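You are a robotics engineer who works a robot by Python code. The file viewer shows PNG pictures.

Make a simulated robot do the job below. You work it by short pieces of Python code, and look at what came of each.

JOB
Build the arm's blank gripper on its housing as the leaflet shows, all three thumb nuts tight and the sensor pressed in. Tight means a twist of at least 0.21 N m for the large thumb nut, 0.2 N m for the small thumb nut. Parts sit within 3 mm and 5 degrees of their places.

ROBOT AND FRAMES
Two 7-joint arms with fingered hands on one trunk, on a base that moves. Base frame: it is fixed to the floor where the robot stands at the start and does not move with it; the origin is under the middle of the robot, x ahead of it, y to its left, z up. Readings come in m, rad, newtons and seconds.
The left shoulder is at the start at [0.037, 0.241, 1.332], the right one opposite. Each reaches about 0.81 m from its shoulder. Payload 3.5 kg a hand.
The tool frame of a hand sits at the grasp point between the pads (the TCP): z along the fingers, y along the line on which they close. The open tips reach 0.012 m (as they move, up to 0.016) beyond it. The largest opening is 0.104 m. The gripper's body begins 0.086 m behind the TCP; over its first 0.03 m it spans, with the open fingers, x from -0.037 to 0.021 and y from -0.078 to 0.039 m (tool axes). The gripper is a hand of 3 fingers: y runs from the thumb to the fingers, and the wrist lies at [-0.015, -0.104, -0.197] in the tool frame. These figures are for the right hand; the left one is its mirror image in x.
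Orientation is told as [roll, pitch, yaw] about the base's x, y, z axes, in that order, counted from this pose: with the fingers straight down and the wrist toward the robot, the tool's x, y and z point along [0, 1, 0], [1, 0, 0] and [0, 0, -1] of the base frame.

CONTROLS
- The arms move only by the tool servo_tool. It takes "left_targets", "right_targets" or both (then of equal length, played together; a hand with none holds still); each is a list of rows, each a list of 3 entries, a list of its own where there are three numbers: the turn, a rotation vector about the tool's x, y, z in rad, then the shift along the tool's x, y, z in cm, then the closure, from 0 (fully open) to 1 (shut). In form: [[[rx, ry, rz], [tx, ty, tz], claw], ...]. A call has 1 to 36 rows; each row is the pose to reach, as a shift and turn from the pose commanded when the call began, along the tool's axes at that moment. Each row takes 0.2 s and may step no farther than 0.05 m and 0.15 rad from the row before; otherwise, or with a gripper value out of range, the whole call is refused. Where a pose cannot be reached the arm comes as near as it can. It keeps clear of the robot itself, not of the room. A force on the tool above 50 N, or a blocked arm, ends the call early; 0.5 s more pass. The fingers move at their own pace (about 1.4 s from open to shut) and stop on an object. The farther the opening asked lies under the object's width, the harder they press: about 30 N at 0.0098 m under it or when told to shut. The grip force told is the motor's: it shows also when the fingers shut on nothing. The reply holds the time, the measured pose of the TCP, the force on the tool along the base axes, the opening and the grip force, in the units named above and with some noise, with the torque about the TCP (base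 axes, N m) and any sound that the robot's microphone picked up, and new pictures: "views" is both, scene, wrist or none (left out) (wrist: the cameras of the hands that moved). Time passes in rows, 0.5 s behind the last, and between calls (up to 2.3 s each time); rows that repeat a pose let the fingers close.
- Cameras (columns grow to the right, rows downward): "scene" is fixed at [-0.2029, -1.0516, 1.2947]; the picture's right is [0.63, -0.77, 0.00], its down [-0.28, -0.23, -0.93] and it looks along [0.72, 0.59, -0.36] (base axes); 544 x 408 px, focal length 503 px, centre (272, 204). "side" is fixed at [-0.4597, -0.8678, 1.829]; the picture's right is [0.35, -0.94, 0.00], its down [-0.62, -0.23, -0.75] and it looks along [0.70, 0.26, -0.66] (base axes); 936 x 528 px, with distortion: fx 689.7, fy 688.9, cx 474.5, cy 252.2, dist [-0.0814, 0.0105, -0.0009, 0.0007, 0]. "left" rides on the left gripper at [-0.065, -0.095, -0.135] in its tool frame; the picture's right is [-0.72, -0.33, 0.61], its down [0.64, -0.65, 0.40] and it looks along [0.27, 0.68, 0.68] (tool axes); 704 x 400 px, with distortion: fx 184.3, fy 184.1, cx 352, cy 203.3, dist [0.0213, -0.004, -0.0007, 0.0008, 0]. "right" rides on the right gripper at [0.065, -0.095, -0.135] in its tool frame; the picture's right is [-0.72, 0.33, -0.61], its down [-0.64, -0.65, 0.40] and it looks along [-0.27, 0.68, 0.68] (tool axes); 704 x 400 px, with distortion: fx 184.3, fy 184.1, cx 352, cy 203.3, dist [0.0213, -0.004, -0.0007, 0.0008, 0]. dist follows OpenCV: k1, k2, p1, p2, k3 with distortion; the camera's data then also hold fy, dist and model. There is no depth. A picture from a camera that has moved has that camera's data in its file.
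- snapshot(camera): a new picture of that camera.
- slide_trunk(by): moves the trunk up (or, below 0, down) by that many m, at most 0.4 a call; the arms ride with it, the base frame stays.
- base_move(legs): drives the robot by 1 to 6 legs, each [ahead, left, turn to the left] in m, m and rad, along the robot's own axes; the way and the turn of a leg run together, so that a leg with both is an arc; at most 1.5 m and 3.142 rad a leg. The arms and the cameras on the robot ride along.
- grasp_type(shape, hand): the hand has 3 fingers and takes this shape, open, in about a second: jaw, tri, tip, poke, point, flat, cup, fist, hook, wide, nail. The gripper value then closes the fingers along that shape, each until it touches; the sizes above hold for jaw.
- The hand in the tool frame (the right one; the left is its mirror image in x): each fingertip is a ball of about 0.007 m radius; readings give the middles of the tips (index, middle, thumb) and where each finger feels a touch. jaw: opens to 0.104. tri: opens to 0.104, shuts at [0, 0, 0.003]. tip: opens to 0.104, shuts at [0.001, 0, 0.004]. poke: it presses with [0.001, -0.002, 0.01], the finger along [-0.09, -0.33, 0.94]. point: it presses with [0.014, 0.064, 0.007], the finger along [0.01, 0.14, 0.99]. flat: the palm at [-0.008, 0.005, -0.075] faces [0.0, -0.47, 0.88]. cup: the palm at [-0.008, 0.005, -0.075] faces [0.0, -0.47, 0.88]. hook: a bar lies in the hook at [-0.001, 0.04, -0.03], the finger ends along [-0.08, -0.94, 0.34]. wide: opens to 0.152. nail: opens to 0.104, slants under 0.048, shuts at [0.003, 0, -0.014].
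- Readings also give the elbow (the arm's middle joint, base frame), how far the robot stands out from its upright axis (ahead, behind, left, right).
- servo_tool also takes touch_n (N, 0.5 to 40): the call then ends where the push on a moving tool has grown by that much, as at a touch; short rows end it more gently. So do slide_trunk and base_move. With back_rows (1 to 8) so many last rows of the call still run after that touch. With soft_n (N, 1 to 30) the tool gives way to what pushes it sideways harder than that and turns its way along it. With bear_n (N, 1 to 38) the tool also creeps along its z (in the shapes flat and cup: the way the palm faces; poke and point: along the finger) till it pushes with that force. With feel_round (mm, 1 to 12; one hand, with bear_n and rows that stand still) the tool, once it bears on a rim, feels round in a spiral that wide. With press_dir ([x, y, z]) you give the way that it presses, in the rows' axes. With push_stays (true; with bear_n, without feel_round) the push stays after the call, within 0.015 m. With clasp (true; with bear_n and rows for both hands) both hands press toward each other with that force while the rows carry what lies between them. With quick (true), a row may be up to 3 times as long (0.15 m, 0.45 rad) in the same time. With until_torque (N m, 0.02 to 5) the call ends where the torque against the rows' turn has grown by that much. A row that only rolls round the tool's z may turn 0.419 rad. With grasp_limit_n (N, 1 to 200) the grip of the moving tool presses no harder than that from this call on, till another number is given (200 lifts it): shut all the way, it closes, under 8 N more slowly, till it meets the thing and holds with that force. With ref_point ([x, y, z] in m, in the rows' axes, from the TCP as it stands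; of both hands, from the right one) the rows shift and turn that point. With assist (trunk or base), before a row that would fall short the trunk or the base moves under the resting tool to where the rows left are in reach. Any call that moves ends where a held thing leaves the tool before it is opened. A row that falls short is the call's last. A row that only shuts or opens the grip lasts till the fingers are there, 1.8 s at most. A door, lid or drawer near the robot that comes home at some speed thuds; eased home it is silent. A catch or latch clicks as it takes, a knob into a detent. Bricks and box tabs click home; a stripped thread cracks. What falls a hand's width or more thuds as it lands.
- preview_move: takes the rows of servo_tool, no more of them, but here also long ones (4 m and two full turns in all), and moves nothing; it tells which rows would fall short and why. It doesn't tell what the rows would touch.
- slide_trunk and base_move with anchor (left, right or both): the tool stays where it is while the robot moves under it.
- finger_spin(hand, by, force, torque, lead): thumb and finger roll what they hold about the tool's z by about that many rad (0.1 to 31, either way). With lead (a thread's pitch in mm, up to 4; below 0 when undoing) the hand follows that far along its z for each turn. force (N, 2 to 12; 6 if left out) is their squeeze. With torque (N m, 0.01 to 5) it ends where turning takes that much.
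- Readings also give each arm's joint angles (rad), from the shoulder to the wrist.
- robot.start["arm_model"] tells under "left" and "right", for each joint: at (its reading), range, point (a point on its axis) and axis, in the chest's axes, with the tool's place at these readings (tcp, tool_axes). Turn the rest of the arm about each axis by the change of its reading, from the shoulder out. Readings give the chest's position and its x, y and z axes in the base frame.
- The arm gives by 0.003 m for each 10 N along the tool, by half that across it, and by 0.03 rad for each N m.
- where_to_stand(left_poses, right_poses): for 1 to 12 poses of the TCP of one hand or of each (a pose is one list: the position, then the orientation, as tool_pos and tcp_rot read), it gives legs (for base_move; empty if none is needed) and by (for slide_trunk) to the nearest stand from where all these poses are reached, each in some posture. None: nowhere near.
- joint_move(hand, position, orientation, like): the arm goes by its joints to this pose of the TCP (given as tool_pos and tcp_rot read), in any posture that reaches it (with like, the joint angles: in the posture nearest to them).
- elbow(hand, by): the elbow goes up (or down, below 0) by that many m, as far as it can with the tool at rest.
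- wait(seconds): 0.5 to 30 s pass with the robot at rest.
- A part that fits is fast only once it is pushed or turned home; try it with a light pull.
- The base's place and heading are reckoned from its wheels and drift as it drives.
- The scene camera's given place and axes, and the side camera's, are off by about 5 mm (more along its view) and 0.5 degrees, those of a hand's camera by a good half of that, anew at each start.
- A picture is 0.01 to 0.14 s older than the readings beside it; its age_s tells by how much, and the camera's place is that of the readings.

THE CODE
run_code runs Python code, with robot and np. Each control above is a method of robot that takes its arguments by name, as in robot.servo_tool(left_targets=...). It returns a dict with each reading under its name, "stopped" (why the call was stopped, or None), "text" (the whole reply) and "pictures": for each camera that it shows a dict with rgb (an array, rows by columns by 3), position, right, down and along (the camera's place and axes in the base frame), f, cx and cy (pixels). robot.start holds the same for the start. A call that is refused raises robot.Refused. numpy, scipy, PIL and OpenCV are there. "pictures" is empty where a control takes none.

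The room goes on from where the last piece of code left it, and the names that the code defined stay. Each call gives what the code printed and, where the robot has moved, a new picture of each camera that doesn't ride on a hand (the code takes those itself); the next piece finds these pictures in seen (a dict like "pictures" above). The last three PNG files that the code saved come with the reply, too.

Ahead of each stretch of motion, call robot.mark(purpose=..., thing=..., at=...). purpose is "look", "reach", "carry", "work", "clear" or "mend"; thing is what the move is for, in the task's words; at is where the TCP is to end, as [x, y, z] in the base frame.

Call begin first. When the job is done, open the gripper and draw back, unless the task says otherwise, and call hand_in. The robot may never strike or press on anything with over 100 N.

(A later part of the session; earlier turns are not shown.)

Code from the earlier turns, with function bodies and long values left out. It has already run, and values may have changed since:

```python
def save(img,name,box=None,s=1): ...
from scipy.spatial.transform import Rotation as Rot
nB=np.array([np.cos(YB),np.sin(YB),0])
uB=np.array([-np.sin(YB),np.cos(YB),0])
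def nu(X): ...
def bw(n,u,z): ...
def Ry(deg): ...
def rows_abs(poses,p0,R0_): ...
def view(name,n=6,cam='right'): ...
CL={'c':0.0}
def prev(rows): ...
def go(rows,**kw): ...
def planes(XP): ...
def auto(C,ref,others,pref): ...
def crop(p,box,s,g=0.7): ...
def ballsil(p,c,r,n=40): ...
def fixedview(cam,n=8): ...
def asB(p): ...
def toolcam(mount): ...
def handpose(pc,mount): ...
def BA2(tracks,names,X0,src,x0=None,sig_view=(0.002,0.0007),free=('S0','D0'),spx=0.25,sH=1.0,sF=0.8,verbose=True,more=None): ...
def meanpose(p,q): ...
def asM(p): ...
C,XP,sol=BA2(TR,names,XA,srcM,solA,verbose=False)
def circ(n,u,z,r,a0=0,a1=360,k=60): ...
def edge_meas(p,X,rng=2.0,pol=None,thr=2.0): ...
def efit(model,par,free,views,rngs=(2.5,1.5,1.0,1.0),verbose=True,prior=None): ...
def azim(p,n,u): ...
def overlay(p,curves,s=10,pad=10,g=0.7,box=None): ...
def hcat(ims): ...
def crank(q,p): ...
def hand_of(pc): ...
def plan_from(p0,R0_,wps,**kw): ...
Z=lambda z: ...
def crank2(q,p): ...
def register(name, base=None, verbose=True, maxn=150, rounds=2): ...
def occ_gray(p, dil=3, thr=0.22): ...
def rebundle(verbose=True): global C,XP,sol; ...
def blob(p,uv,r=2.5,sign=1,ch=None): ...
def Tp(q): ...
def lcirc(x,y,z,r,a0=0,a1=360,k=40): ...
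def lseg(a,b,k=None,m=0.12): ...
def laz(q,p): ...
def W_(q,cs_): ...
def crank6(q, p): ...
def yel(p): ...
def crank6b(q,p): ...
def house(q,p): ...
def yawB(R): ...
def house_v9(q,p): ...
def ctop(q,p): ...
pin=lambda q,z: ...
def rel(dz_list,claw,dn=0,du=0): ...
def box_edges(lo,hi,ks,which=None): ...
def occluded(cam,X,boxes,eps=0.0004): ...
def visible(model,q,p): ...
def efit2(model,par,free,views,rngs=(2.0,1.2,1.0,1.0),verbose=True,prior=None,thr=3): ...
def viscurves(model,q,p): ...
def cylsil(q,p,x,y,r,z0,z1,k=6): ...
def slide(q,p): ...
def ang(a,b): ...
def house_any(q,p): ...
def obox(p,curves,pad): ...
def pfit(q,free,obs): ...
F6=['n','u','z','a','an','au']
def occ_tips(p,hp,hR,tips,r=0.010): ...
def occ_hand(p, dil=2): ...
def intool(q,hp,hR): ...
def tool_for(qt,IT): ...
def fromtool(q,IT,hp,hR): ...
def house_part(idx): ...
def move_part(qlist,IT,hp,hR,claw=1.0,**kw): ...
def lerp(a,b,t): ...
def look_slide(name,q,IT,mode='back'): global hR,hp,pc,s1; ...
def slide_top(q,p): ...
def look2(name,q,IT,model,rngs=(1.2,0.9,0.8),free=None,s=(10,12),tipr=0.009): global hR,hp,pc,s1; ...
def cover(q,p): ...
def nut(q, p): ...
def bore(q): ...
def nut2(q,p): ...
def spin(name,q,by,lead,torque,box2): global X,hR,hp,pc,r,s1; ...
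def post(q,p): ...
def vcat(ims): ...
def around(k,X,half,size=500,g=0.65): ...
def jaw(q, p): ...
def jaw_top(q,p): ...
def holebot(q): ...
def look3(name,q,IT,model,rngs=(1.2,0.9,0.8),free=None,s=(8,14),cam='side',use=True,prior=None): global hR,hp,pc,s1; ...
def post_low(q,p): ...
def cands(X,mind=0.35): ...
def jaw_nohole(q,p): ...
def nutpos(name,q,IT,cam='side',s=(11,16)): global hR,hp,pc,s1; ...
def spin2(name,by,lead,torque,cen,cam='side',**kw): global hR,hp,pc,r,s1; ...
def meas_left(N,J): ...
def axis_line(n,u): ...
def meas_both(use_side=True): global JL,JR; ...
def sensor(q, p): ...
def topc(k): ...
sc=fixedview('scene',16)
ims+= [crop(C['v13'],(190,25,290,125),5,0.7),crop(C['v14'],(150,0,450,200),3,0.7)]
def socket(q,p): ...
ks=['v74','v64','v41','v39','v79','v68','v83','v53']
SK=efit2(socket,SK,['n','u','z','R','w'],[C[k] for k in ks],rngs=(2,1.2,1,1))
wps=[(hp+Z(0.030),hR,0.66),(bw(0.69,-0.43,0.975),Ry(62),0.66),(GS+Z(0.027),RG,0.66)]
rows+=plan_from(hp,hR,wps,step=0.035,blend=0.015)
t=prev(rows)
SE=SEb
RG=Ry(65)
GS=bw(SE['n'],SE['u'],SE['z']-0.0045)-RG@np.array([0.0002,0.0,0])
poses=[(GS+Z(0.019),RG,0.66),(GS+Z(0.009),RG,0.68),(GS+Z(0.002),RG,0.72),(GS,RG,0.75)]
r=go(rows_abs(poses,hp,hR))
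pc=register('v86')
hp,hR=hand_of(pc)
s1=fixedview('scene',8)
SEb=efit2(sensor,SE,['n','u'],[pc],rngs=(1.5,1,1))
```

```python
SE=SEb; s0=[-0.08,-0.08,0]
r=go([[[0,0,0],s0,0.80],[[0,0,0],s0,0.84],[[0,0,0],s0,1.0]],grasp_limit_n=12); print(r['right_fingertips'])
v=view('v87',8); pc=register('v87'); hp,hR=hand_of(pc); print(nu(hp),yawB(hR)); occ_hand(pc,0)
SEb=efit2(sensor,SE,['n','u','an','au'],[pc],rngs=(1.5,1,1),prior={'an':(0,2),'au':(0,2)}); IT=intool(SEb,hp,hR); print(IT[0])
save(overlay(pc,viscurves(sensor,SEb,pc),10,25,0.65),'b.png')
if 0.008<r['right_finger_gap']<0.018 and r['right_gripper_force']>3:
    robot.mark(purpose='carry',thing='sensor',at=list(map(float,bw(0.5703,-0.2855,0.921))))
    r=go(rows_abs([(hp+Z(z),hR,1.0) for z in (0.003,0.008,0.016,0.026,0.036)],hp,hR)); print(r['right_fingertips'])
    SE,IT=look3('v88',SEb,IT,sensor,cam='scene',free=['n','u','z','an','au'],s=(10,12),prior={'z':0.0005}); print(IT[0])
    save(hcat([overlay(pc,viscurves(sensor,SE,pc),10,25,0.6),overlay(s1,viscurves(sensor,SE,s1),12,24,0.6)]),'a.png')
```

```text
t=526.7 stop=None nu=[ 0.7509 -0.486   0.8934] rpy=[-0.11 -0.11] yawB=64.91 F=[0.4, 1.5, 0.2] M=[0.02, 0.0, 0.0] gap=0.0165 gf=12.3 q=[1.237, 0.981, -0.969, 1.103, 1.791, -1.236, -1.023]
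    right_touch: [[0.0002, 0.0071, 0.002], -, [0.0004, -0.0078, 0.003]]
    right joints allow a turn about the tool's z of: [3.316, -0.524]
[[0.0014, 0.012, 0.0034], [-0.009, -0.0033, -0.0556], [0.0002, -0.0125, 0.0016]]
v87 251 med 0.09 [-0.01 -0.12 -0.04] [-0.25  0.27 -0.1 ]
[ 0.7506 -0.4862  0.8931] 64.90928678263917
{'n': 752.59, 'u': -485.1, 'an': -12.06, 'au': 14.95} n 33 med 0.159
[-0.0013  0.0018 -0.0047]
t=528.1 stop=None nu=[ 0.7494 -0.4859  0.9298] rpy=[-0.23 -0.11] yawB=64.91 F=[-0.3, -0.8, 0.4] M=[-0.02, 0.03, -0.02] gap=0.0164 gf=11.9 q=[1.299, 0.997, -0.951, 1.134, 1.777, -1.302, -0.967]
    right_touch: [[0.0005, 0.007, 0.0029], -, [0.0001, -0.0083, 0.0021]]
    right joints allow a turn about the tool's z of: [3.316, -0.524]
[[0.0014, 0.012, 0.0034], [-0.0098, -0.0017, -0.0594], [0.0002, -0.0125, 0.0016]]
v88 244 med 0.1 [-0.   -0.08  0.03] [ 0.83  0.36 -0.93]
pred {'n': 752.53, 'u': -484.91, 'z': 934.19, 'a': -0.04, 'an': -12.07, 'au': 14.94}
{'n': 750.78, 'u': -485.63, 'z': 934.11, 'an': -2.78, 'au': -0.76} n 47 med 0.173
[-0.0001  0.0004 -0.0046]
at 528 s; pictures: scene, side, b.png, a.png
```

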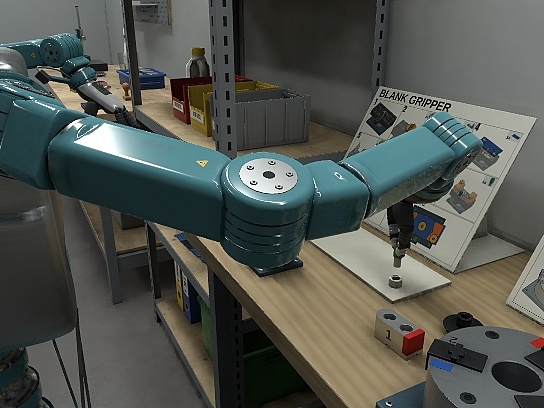

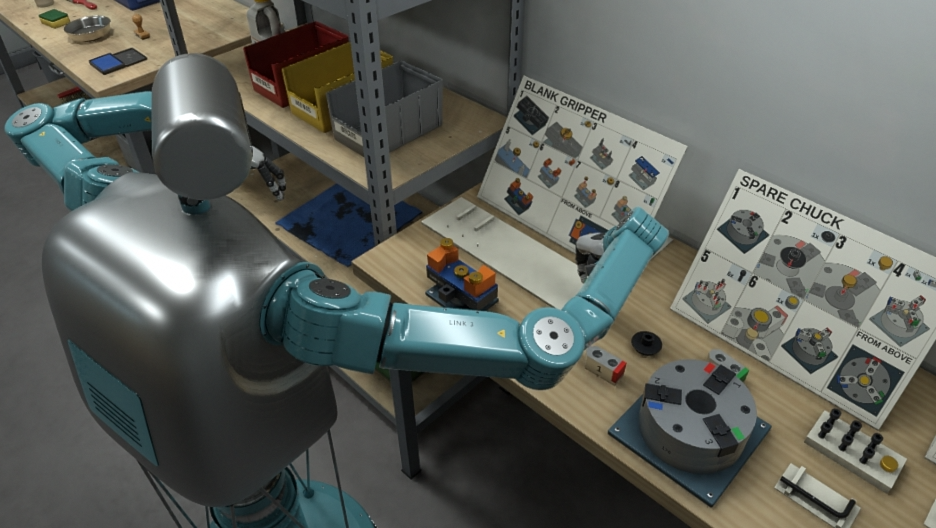

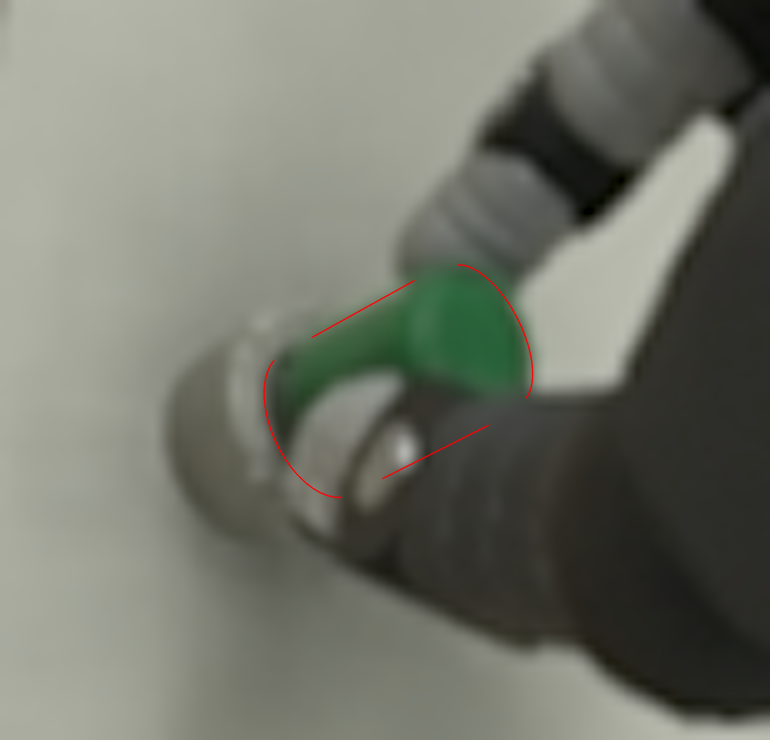

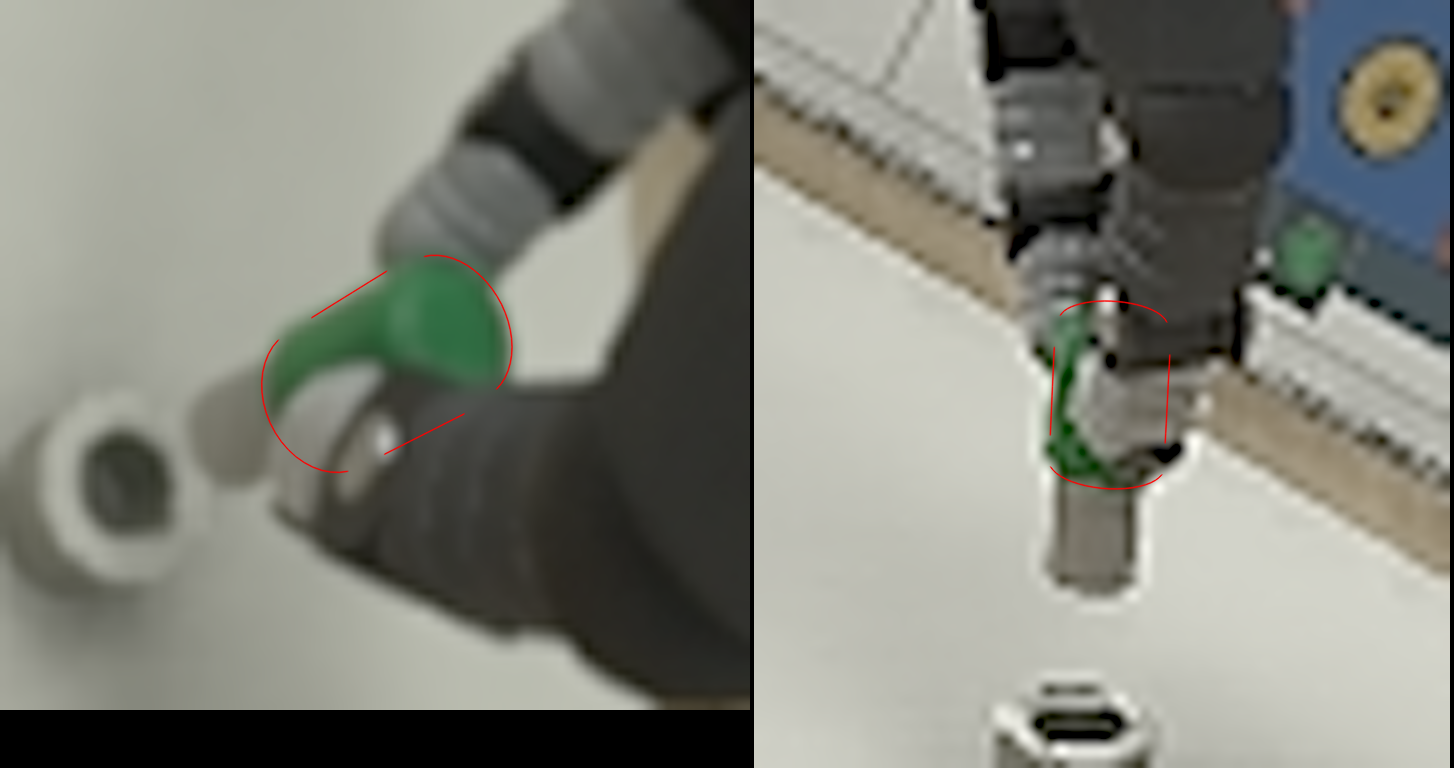

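```python
def sensor2(q,p):
    a=laz(q,p); R_=q['R']
    return [lcirc(0,0,-0.0006,R_-0.0005,a+100,a+260,16)]+cylsil(q,p,0,0,R_,-q['h']+0.001,-0.002,10)+cylsil(q,p,0,0,q['r'],-q['L']+0.001,-q['h']-q.get('g',0.003),10)+[lcirc(0,0,-q['L']+0.0004,q['r']-0.0003,a-80,a+80,16)],[((-0.0058,-0.0058,-q['h']),(0.0058,0.0058,-0.002))]
def tipof(q):
    o,R=Tp(q); return nu(o+R@np.array([0,0,-q['L']]))
def occ_thumb(p):
    occ_hand(p,1); return p
SE2=dict(SE,an=0,au=0,r=0.0058,L=0.039)
SE2=efit2(sensor2,SE2,['n','u','z','an','au','r','L'],[pc,s1],rngs=(2,1.2,1,1),prior={'z':(SE['z'],0.0003)}); print(tipof(SE2))
save(hcat([overlay(pc,viscurves(sensor2,SE2,pc),12,14,0.6),overlay(s1,viscurves(sensor2,SE2,s1),16,12,0.6)]),'a.png')
```

```text
{'n': 749.99, 'u': -485.48, 'z': 934.1, 'an': -1.61, 'au': -0.92, 'r': 5.72, 'L': 39.68} n 70 med 0.101
[ 0.7506 -0.4866  0.8944]
at 528 s; pictures: a.png
```

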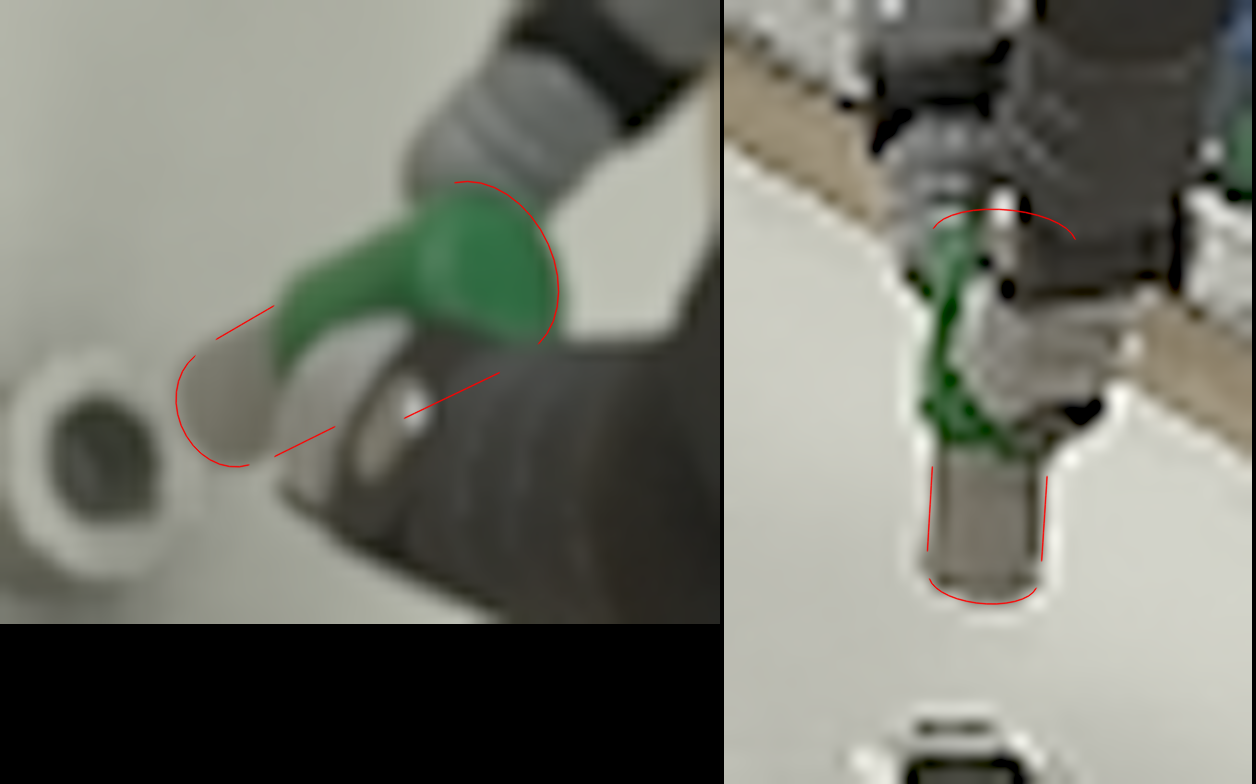

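```python
SE=SE2; IT=intool(SE,hp,hR)
qt=dict(SE,n=0.5703,u=-0.2855,z=0.9036+0.0395+0.010,a=SE['a']+25,an=0,au=0)
pt,Rt=tool_for(qt,IT); print(nu(pt),yawB(Rt),np.degrees(np.arccos(-Rt[2,2])))
wps=[(bw(0.725,-0.458,1.008),Ry(68),1),(pt-0.003*nB-0.006*uB+Z(0.06),Ry(88),1),(pt-0.001*nB+Z(0.015),Rt,1),(pt,Rt,1)]
rows=plan_from(hp,hR,wps,step=0.026,blend=0.018)
for x in rows: print(nu(hp+hR@np.array(x[1])/100),round(yawB(hR@Rot.from_rotvec(x[0]).as_matrix())))
t=prev(rows)
if 'every row' in t['text']:
    r=go(rows); print(r['right_fingertips'])
    SE,IT2=look3('v89',SE,IT,sensor2,cam='side',free=['n','u','an','au'],s=(11,16),use=False); print(IT2[0],tipof(SE))
    SKb=efit2(socket,SK,['n','u'],[pc],rngs=(1.2,1,1))
    save(hcat([overlay(pc,viscurves(sensor2,SE,pc)+viscurves(socket,SKb,pc),11,10,0.55),overlay(s1,viscurves(sensor2,SE,s1)+viscurves(socket,SK,s1),18,10,0.55)]),'a.png')
```

```text
[ 0.5709 -0.2856  0.9485] 89.85133334201147 1.7749600547381068
[ 0.7469 -0.482   0.9408] 65
[ 0.7395 -0.4739  0.9634] 66
[ 0.7322 -0.4658  0.986 ] 67
[ 0.7226 -0.4555  1.0036] 68
[ 0.7073 -0.4393  1.0081] 70
[ 0.6901 -0.421   1.0081] 72
[ 0.6728 -0.4028  1.0082] 75
[ 0.6556 -0.3845  1.0082] 77
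[ 0.6384 -0.3663  1.0083] 79
[ 0.6212 -0.348   1.0083] 81
[ 0.6039 -0.3298  1.0084] 83
[ 0.5867 -0.3115  1.0084] 86
[ 0.5725 -0.2958  1.0043] 88
[ 0.5689 -0.2886  0.9859] 89
[ 0.5701 -0.286   0.961 ] 90
[ 0.5709 -0.2856  0.9485] 90
16 ['every row is in reach']
t=531.7 stop=None nu=[ 0.5723 -0.285   0.9486] rpy=[ 1.6  -1.09] yawB=89.61 F=[-0.5, -0.2, 0.0] M=[-0.02, 0.01, -0.02] gap=0.0165 gf=12.1 q=[1.21, 1.004, -1.002, 2.005, 1.714, -1.213, -0.517]
    right_touch: [[0.0002, 0.0079, 0.0035], -, [0.0001, -0.0088, 0.0019]]
    right joints allow a turn about the tool's z of: [2.967, -2.793]
[[0.0014, 0.012, 0.0034], [-0.0098, -0.0017, -0.0594], [0.0007, -0.0135, 0.0022]]
v89 12 med 0.17 [-0.25 -0.13 -0.27] [ 0.34  2.94 -0.95]
pred {'n': 571.82, 'u': -283.54, 'z': 952.22, 'a': 24.39, 'an': -0.23, 'au': 0.11}
{'n': 573.54, 'u': -283.91, 'an': -0.39, 'au': 3.28} n 28 med 0.106
[-0.001  -0.0001 -0.0047] [ 0.5713 -0.2842  0.9126]
{'n': 570.42, 'u': -283.59} n 43 med 0.194
at 532 s; pictures: scene, side, a.png
```

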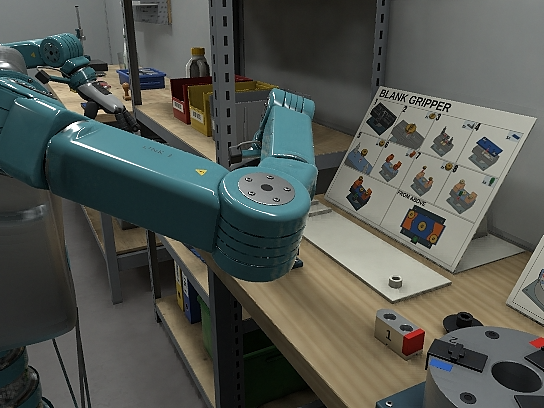

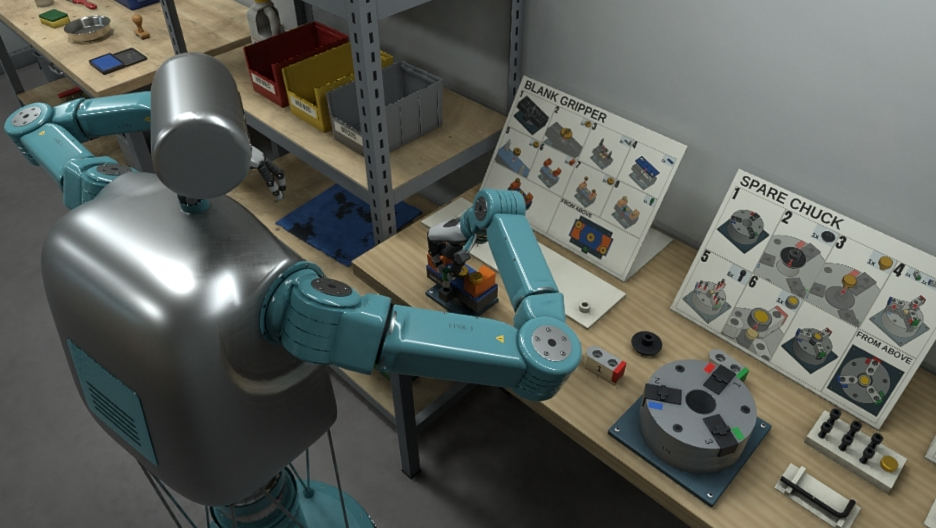

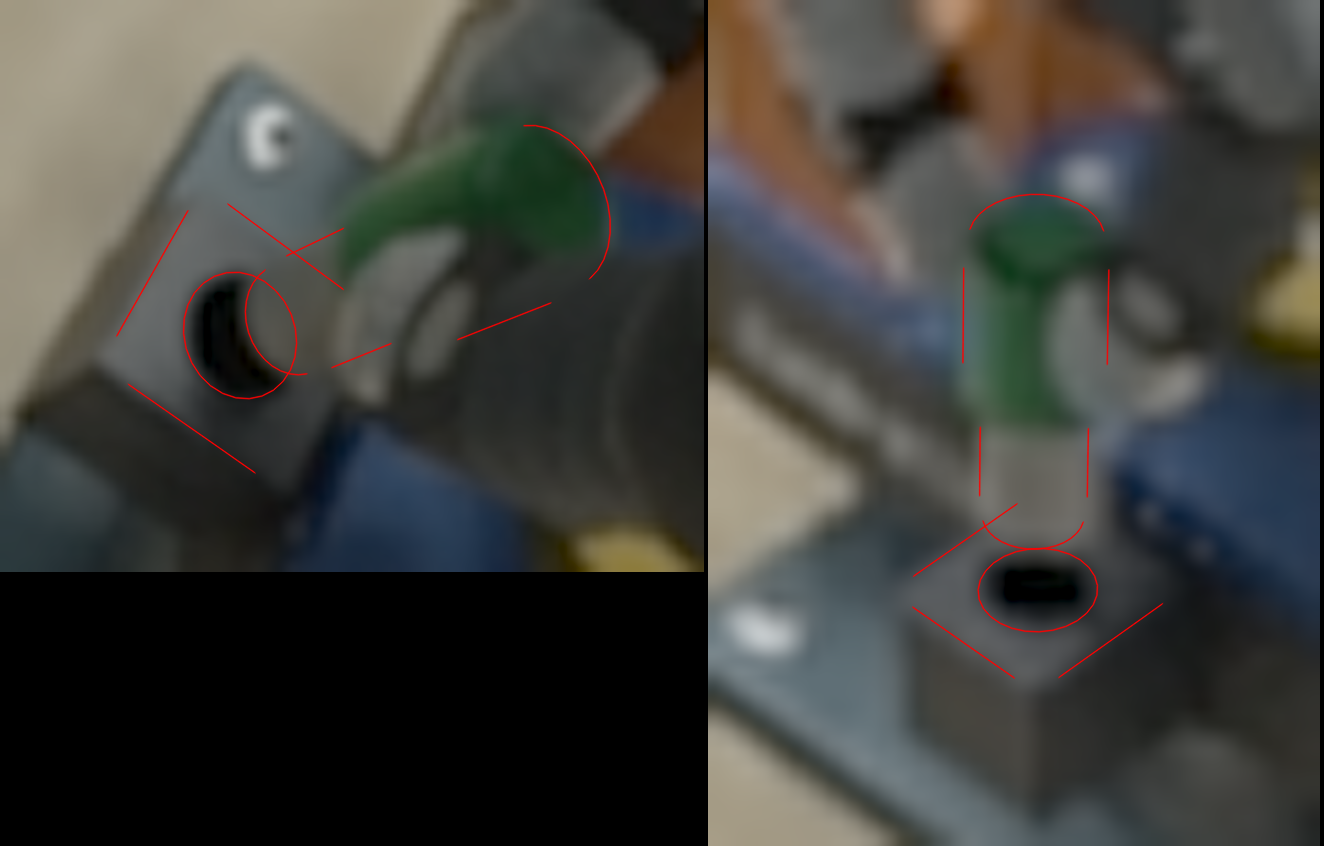

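```python
def look_sensor(name,q,IT,new=True,zs=0.0004):
    global pc,s1,hp,hR
    if new:
        v=view(name,12); pc=register(name); s1=fixedview('side',12)
    occ_hand(pc,1)
    k=efit2(socket,SK,['n','u'],[pc],rngs=(2,1.2,1))
    pc=dict(pc); pc['position']=pc['position']-(k['n']-SK['n'])*nB-(k['u']-SK['u'])*uB; hp,hR=hand_of(pc)
    q=fromtool(q,IT,hp,hR); print('pred tip',tipof(q),round(q['an'],2),round(q['au'],2))
    occ_hand(pc,1); occ_tips(s1,hp,hR,pc['tips'],0.010)
    q=efit2(sensor2,q,['n','u','z','an','au'],[pc,s1],rngs=(1.2,1,0.9),prior={'z':(q['z'],zs),'an':(q['an'],1.5),'au':(q['au'],1.5)}); print('fit tip',tipof(q))
    save(hcat([overlay(pc,viscurves(sensor2,q,pc)+viscurves(socket,SK,pc),11,10,0.5),overlay(s1,viscurves(sensor2,q,s1)+viscurves(socket,SK,s1),18,10,0.5)]),'b.png')
    return q,intool(q,hp,hR)
SE,IT=look_sensor('v89',SE,IT,new=False)
qt=dict(SE,n=SK['n'],u=SK['u'],an=0,au=0)
r=move_part([dict(qt,z=z) for z in (0.950,0.9472,0.9455,0.945)],IT,hp,hR,touch_n=2.5)
SE,IT=look_sensor('v90',SE,IT)
```

```text
{'n': 570.37, 'u': -283.58} n 44 med 0.218
pred tip [ 0.5717 -0.2857  0.9125] -0.23 0.11
{'n': 574.19, 'u': -285.71, 'z': 952.25, 'an': -0.6, 'au': 4.43} n 67 med 0.224
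fit tip [ 0.5711 -0.2861  0.9127]
t=533.1 stop=None nu=[ 0.5682 -0.2861  0.9404] rpy=[-2.64 -1.55] yawB=89.66 F=[0.4, 0.2, -0.7] M=[-0.01, 0.03, 0.03] gap=0.0157 gf=11.7 q=[1.208, 1.052, -1.037, 2.087, 1.653, -1.129, -0.506]
    right_touch: [[0.0009, 0.007, 0.0033], -, [0.0006, -0.0098, 0.0014]]
    right joints allow a turn about the tool's z of: [2.793, -2.967]
v90 22 med 0.24 [-0.24 -0.21 -0.19] [ 1.01  3.46 -0.69]
{'n': 570.44, 'u': -283.97} n 24 med 0.222
pred tip [ 0.5699 -0.2853  0.9052] -0.18 0.15
{'n': 567.6, 'u': -286.01, 'z': 944.86, 'an': 3.15, 'au': -1.46} n 63 med 0.145
fit tip [ 0.5686 -0.2838  0.9053]
at 533 s; pictures: scene, side, b.png
```

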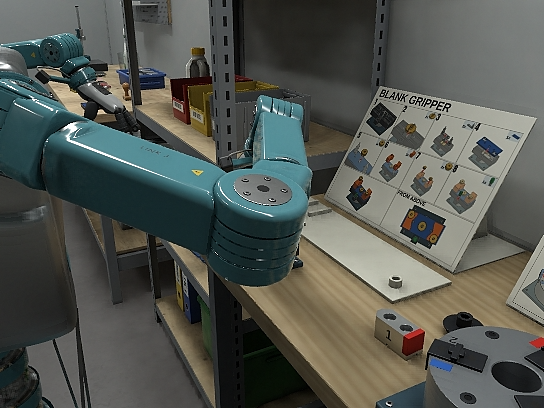

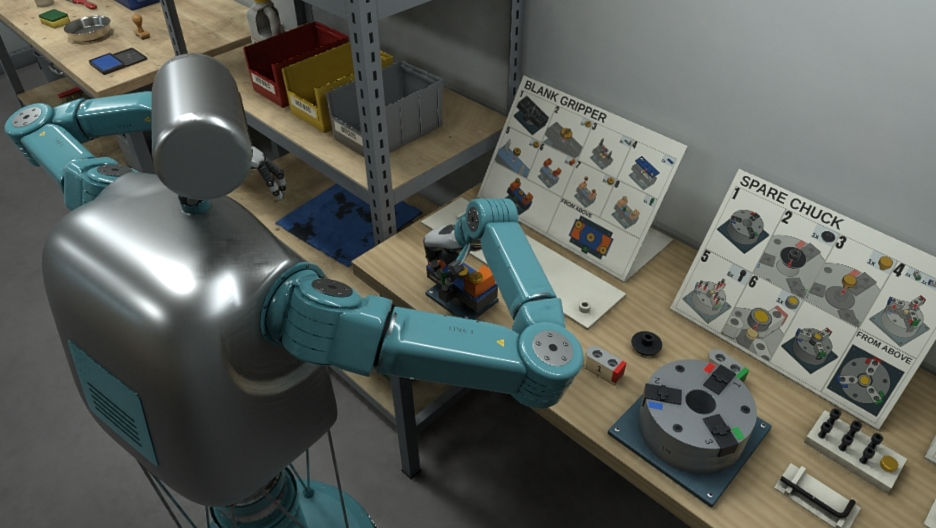

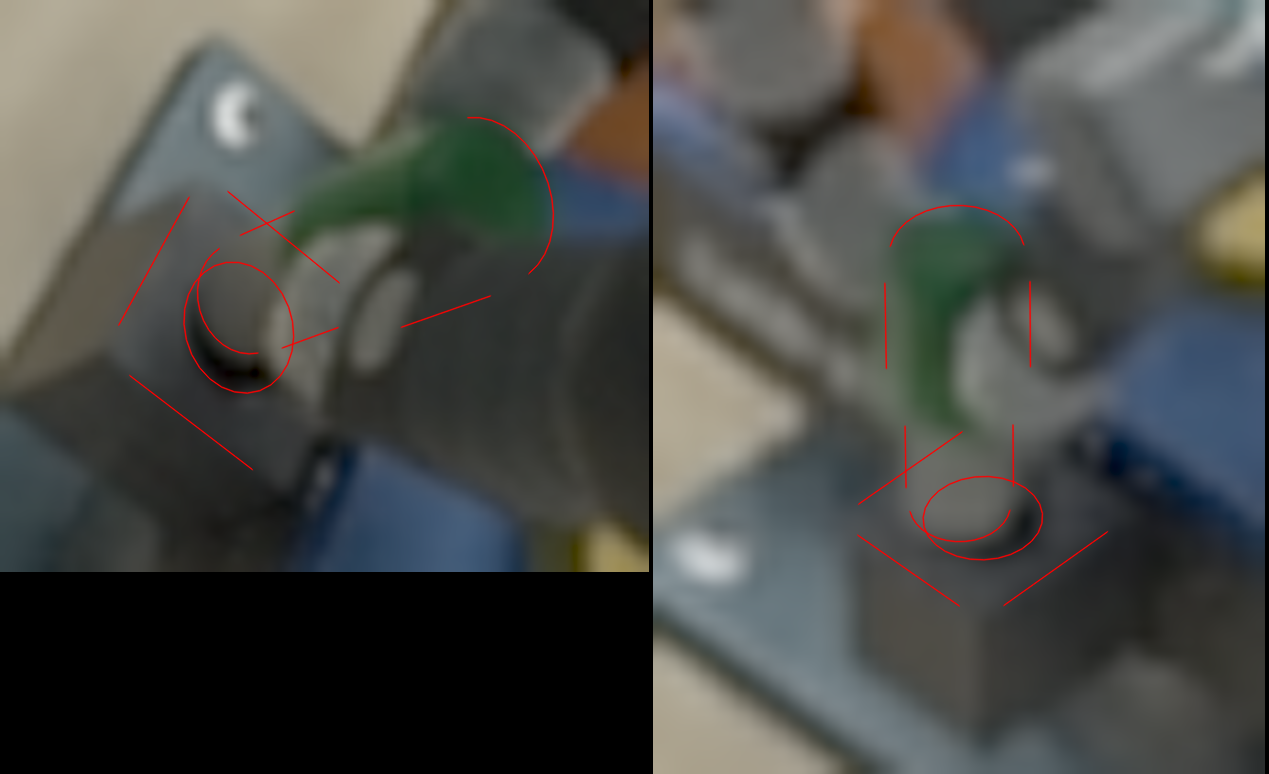

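```python
def q_from_tip(q,n,u,z,an,au):
    w=dict(q,an=an,au=au,n=n,u=u,z=z); t_=tipof(w); return dict(w,n=2*n-t_[0],u=2*u-t_[1],z=2*z-t_[2])
t0=tipof(SE)
ql=[q_from_tip(SE,t0[0]+(SK['n']-t0[0])*k,t0[1]+(SK['u']-t0[1])*k,0.9051,SE['an']*(1-0.75*k),SE['au']*(1-0.75*k)) for k in (0.4,0.8,1.0)]
r=move_part(ql,IT,hp,hR,touch_n=2.5); print(r['right_fingertips'])
SE,IT=look_sensor('v91',SE,IT)
```

```text
t=534.0 stop=None nu=[ 0.5699 -0.2847  0.9422] rpy=[-1.72  0.69] yawB=90.18 F=[0.0, 0.2, -0.7] M=[0.0, -0.01, 0.02] gap=0.0157 gf=12.0 q=[1.234, 1.018, -1.051, 2.061, 1.646, -1.182, -0.49]
    right_touch: [[0.0002, 0.0073, 0.0029], -, [0.0018, -0.0085, 0.0022]]
    right joints allow a turn about the tool's z of: [2.793, -2.967]
[[0.002, 0.0109, 0.0028], [-0.0098, -0.0017, -0.0594], [0.0018, -0.0142, 0.0018]]
v91 18 med 0.21 [-0.31 -0.2  -0.22] [ 0.39  2.39 -0.78]
{'n': 570.34, 'u': -283.73} n 30 med 0.222
pred tip [ 0.5701 -0.2852  0.9056] 0.85 -0.52
{'n': 569.88, 'u': -285.47, 'z': 945.38, 'an': -0.15, 'au': -1.45} n 60 med 0.138
fit tip [ 0.5709 -0.2856  0.9057]
at 534 s; pictures: scene, side, b.png
```

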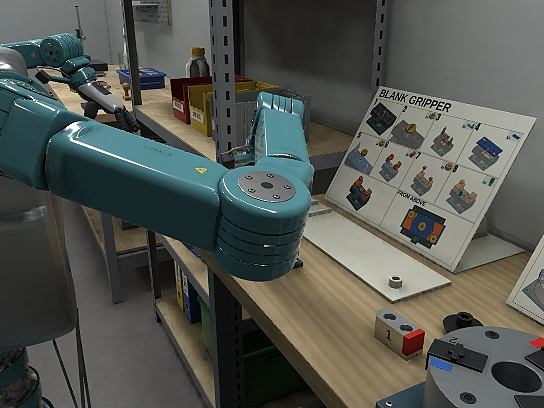

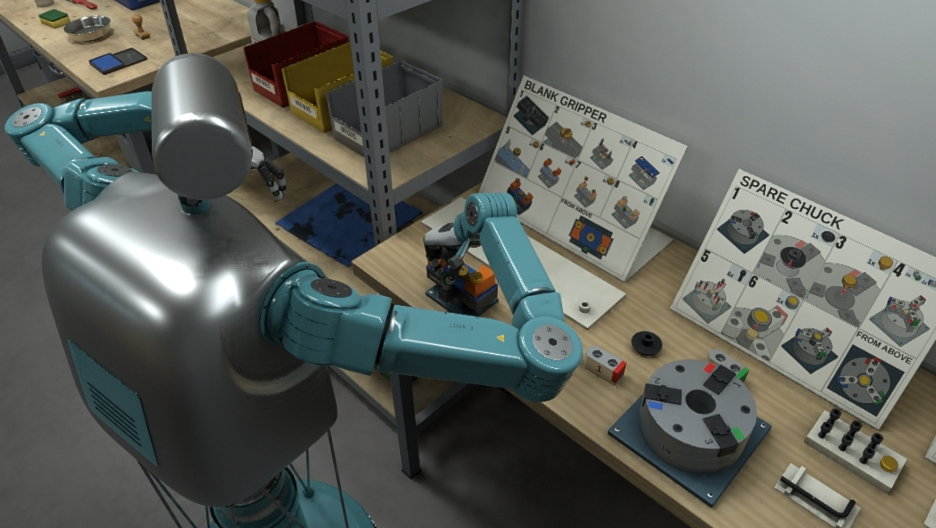

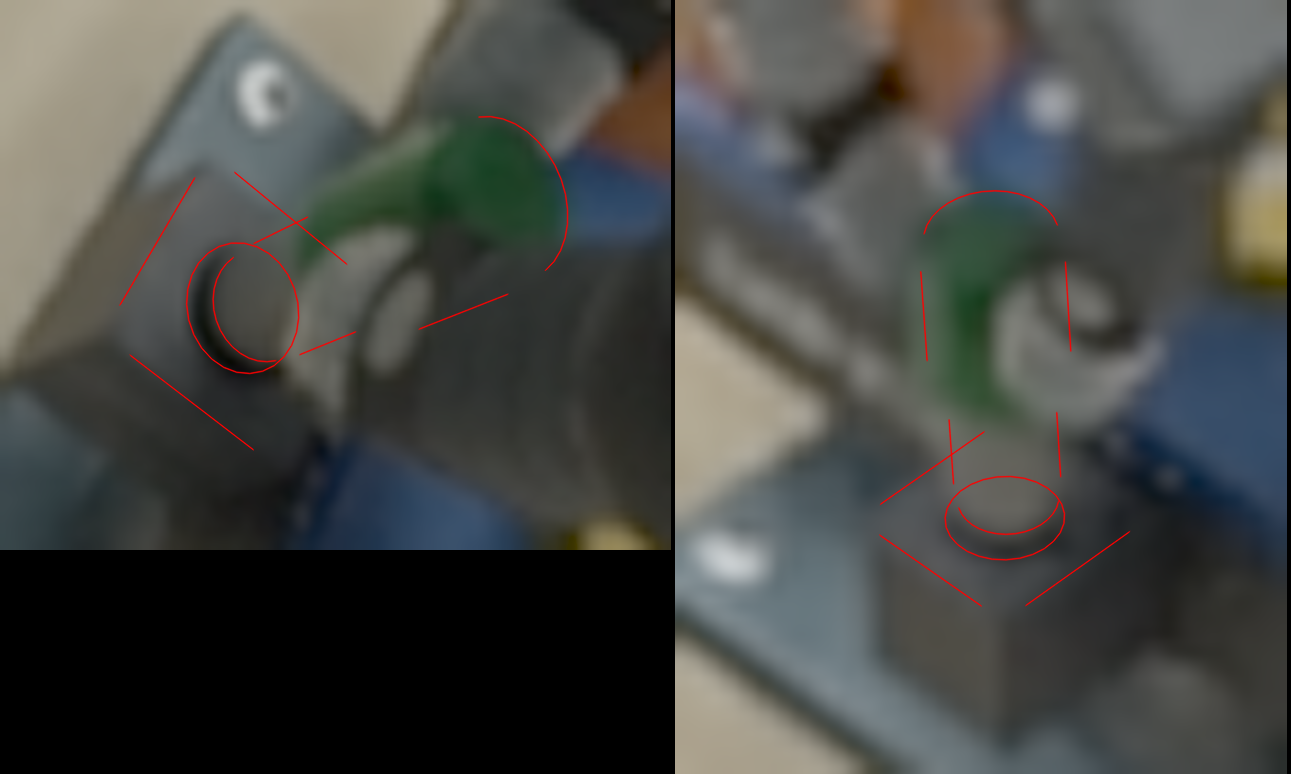

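```python
ql=[q_from_tip(SE,0.5705,SK['u'],z,0,au) for z,au in ((0.9045,-1.3),(0.9033,-1.2),(0.902,-1.1),(0.9003,-1.0),(0.898,-0.8),(0.8955,-0.6),(0.893,-0.5),(0.891,-0.5),(0.8895,-0.5),(0.888,-0.5),(0.8868,-0.5))]
r=move_part(ql,IT,hp,hR,touch_n=3); print(r['right_fingertips'])
def look_in(name,q,IT):
    global pc,s1,hp,hR
    v=view(name,12); pc=register(name); s1=fixedview('side',12); hp,hR=hand_of(pc)
    q=fromtool(q,IT,hp,hR); print('pred',{k:round(float(q[k])*(1 if k[0]=='a' else 1000),2) for k in F6},tipof(q))
    save(hcat([crop(pc,(305,205,375,275),10,0.5),around(s1,bw(0.5703,-0.2855,0.915),0.035,700,0.5)]),'b.png'); return q
SEp=look_in('v92',SE,IT)
```

```text
t=536.6 stop=None nu=[ 0.571  -0.285   0.9228] rpy=[-0.74  0.63] yawB=90.18 F=[-0.5, -0.2, -0.9] M=[0.01, 0.0, 0.0] gap=0.0157 gf=12.2 q=[1.199, 1.011, -1.065, 2.035, 1.634, -1.162, -0.518]
    right_touch: [[0.0011, 0.0062, 0.0026], -, [0.0013, -0.0076, 0.0025]]
    right joints allow a turn about the tool's z of: [2.793, -2.967]
[[0.002, 0.0109, 0.0028], [-0.0098, -0.0017, -0.0594], [0.0018, -0.0142, 0.0018]]
v92 7 med 0.21 [ 0.12  0.02 -0.31] [ 1.07  2.15 -0.02]
pred {'n': 570.77, 'u': -284.37, 'z': 927.98, 'a': 24.85, 'an': 0.19, 'au': -0.06} [ 0.5708 -0.2842  0.8883]
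at 537 s; pictures: scene, side, b.png
```

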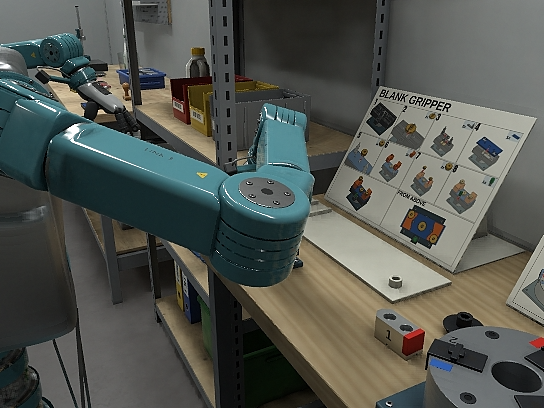

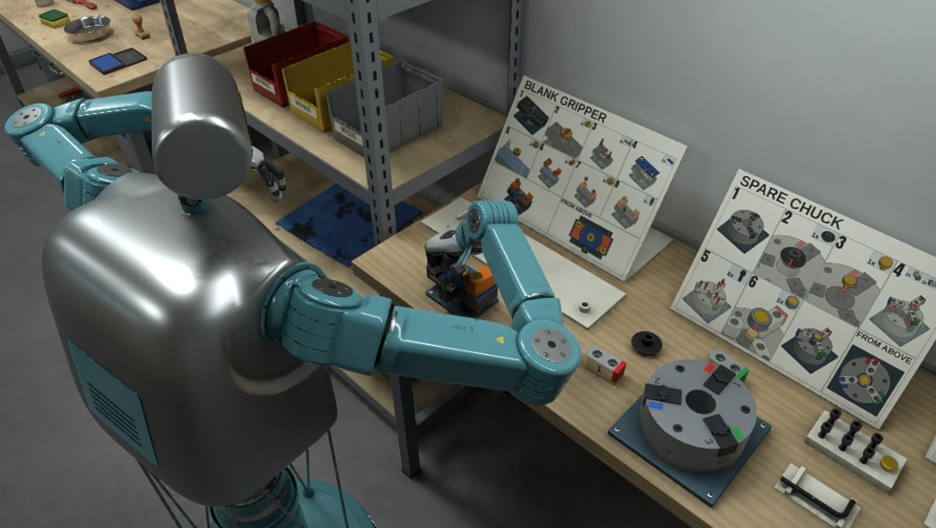

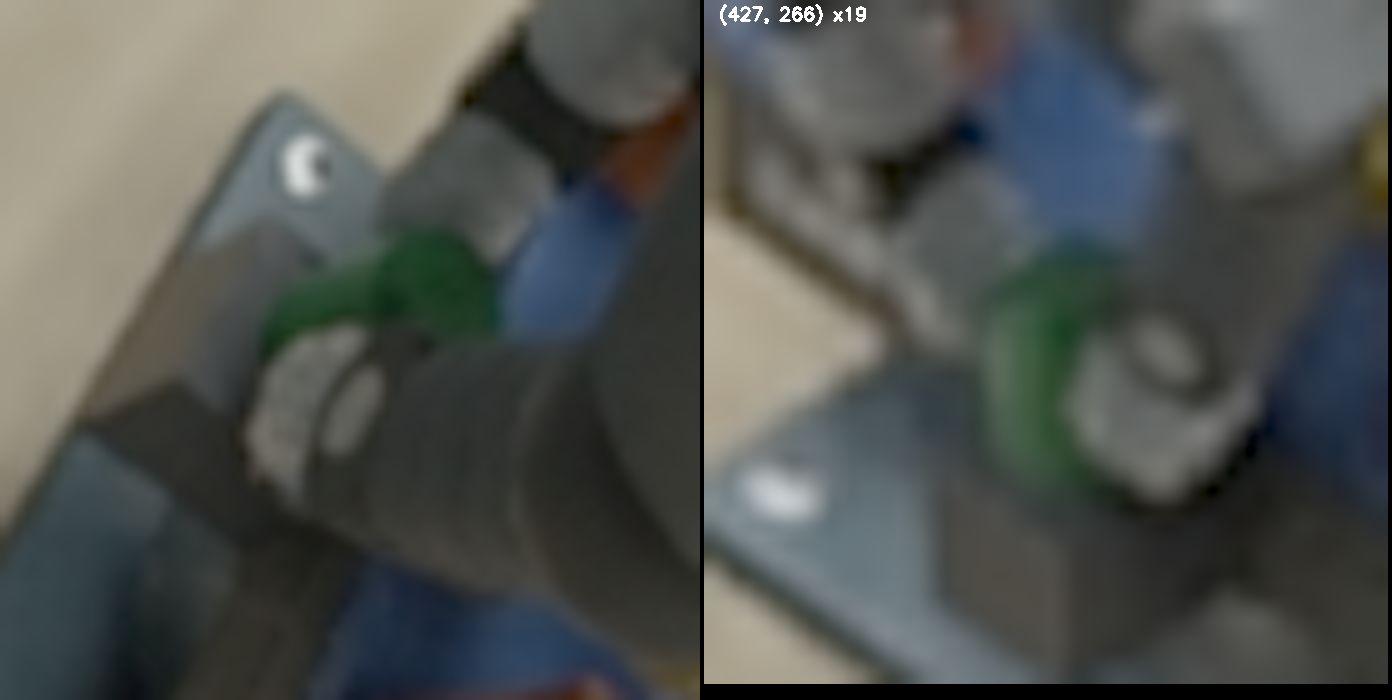

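```python
robot.mark(purpose='work',thing='sensor',at=list(map(float,hp-Z(0.003))))
z0=nu(np.array(r['right_tool_pos']))[2]
r=go(rows_abs([(hp-Z(0.0006*(i+1)),hR,1.0) for i in range(14)],hp,hR),touch_n=10,grasp_limit_n=20); print(r['right_fingertips'])
SEp=look_in('v93',SE,IT)
```

```text
t=539.5 stop=stopped in row 12 (right hand): the force on the tool changed by as much as was asked; the commanded pose now lies on the row's line, as far along as the tool got nu=[ 0.5712 -0.2856  0.9227] rpy=[-0.92  0.46] yawB=90.24 F=[1.0, -0.8, 1.6] M=[0.03, -0.01, 0.06] gap=0.0128 gf=20.1 q=[1.19, 1.011, -1.063, 2.033, 1.632, -1.154, -0.525]
    right_touch: [[0.0028, 0.0067, 0.0032], -, [0.0021, -0.0093, 0.0016]]
    right joints allow a turn about the tool's z of: [2.793, -2.967]
    heard: snap
    stopped in row 12 (right hand): the force on the tool changed by as much as was asked; the commanded pose now lies on the row's line, as far along as the tool got
[[0.0041, 0.0095, 0.003], [-0.0098, -0.0017, -0.0594], [0.0029, -0.0132, 0.0012]]
v93 8 med 0.23 [ 0.28  0.05 -0.26] [1.14 2.03 0.05]
pred {'n': 571.18, 'u': -284.01, 'z': 926.92, 'a': 24.89, 'an': 0.51, 'au': -0.2} [ 0.5713 -0.2837  0.8872]
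at 539 s; pictures: scene, side, b.png
```

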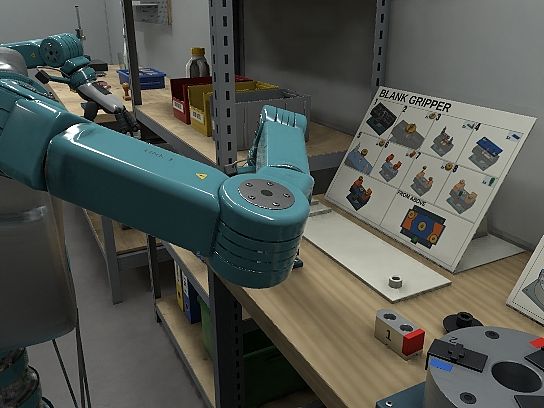

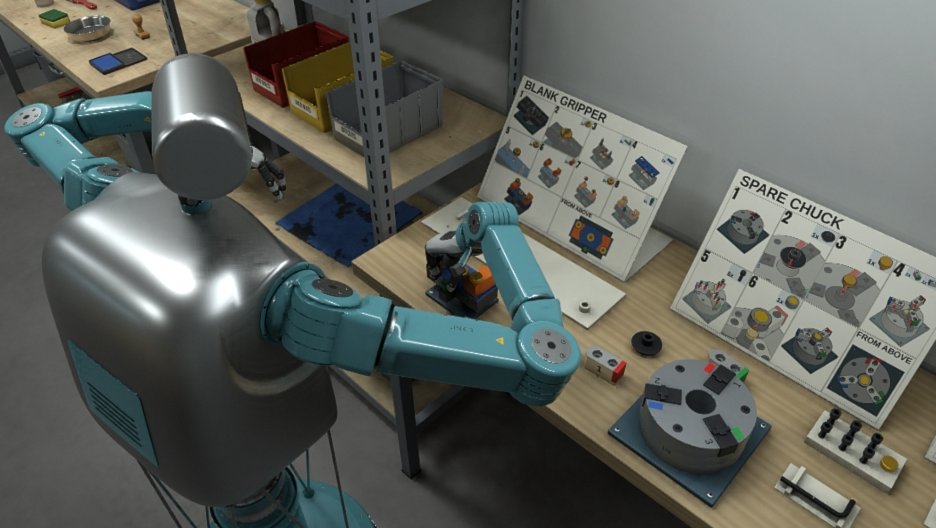

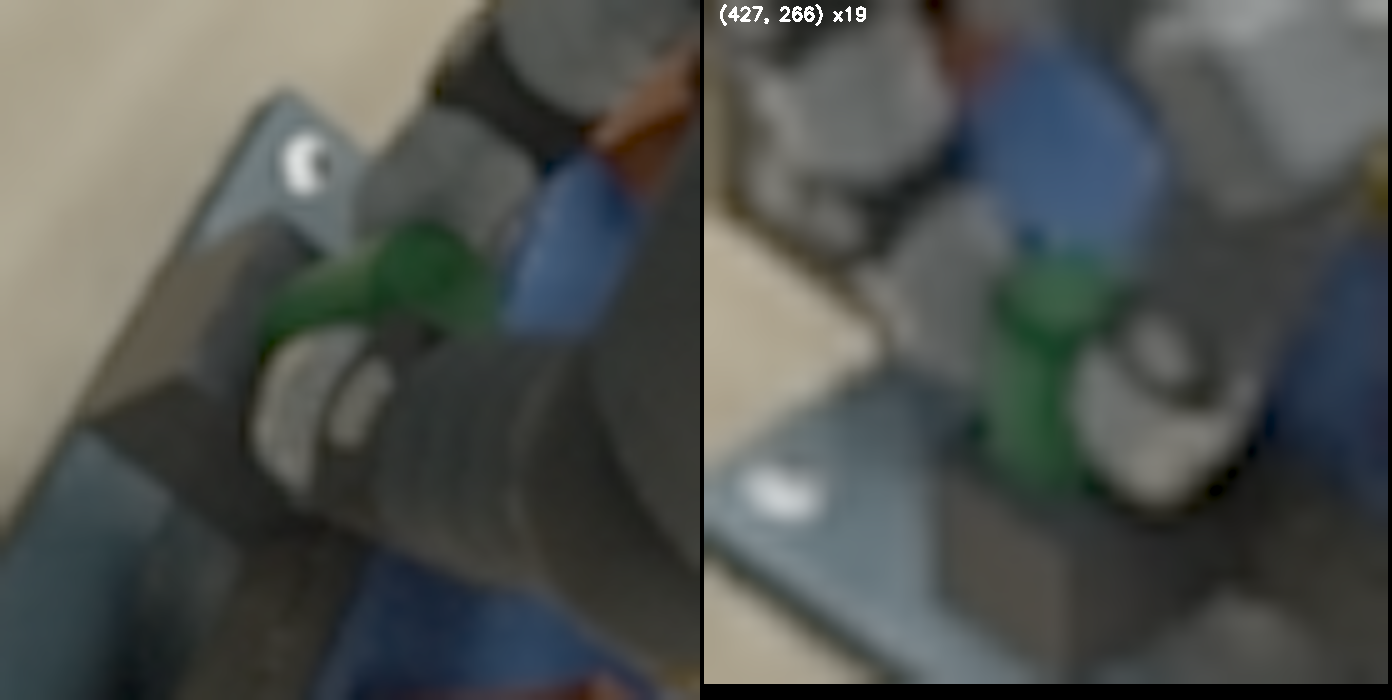

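```python
r=go(rows_abs([(hp+Z(0.0005*(i+1)),hR,1.0) for i in range(5)],hp,hR),touch_n=4.5); print(r['right_fingertips'])
SEp=look_in('v94',SE,IT)
```

```text
t=540.9 stop=stopped in row 5 (right hand): the force on the tool changed by as much as was asked; the commanded pose now lies on the row's line, as far along as the tool got nu=[ 0.5712 -0.2856  0.9212] rpy=[-0.92  0.46] yawB=90.24 F=[2.5, -0.2, 0.4] M=[0.06, -0.04, 0.06] gap=0.0127 gf=19.7 q=[1.19, 1.011, -1.061, 2.032, 1.632, -1.155, -0.527]
    right_touch: [[0.0032, 0.0069, 0.0042], -, [0.0025, -0.0082, 0.0022]]
    right joints allow a turn about the tool's z of: [2.793, -2.967]
    stopped in row 5 (right hand): the force on the tool changed by as much as was asked; the commanded pose now lies on the row's line, as far along as the tool got
[[0.0036, 0.0112, 0.0031], [-0.0098, -0.0017, -0.0594], [0.0045, -0.0132, 0.0027]]
v94 8 med 0.24 [ 0.27  0.03 -0.27] [1.41 1.27 0.14]
pred {'n': 571.86, 'u': -284.15, 'z': 926.73, 'a': 24.94, 'an': 0.56, 'au': -0.23} [ 0.572  -0.2838  0.8871]
at 541 s; pictures: scene, side, b.png
```

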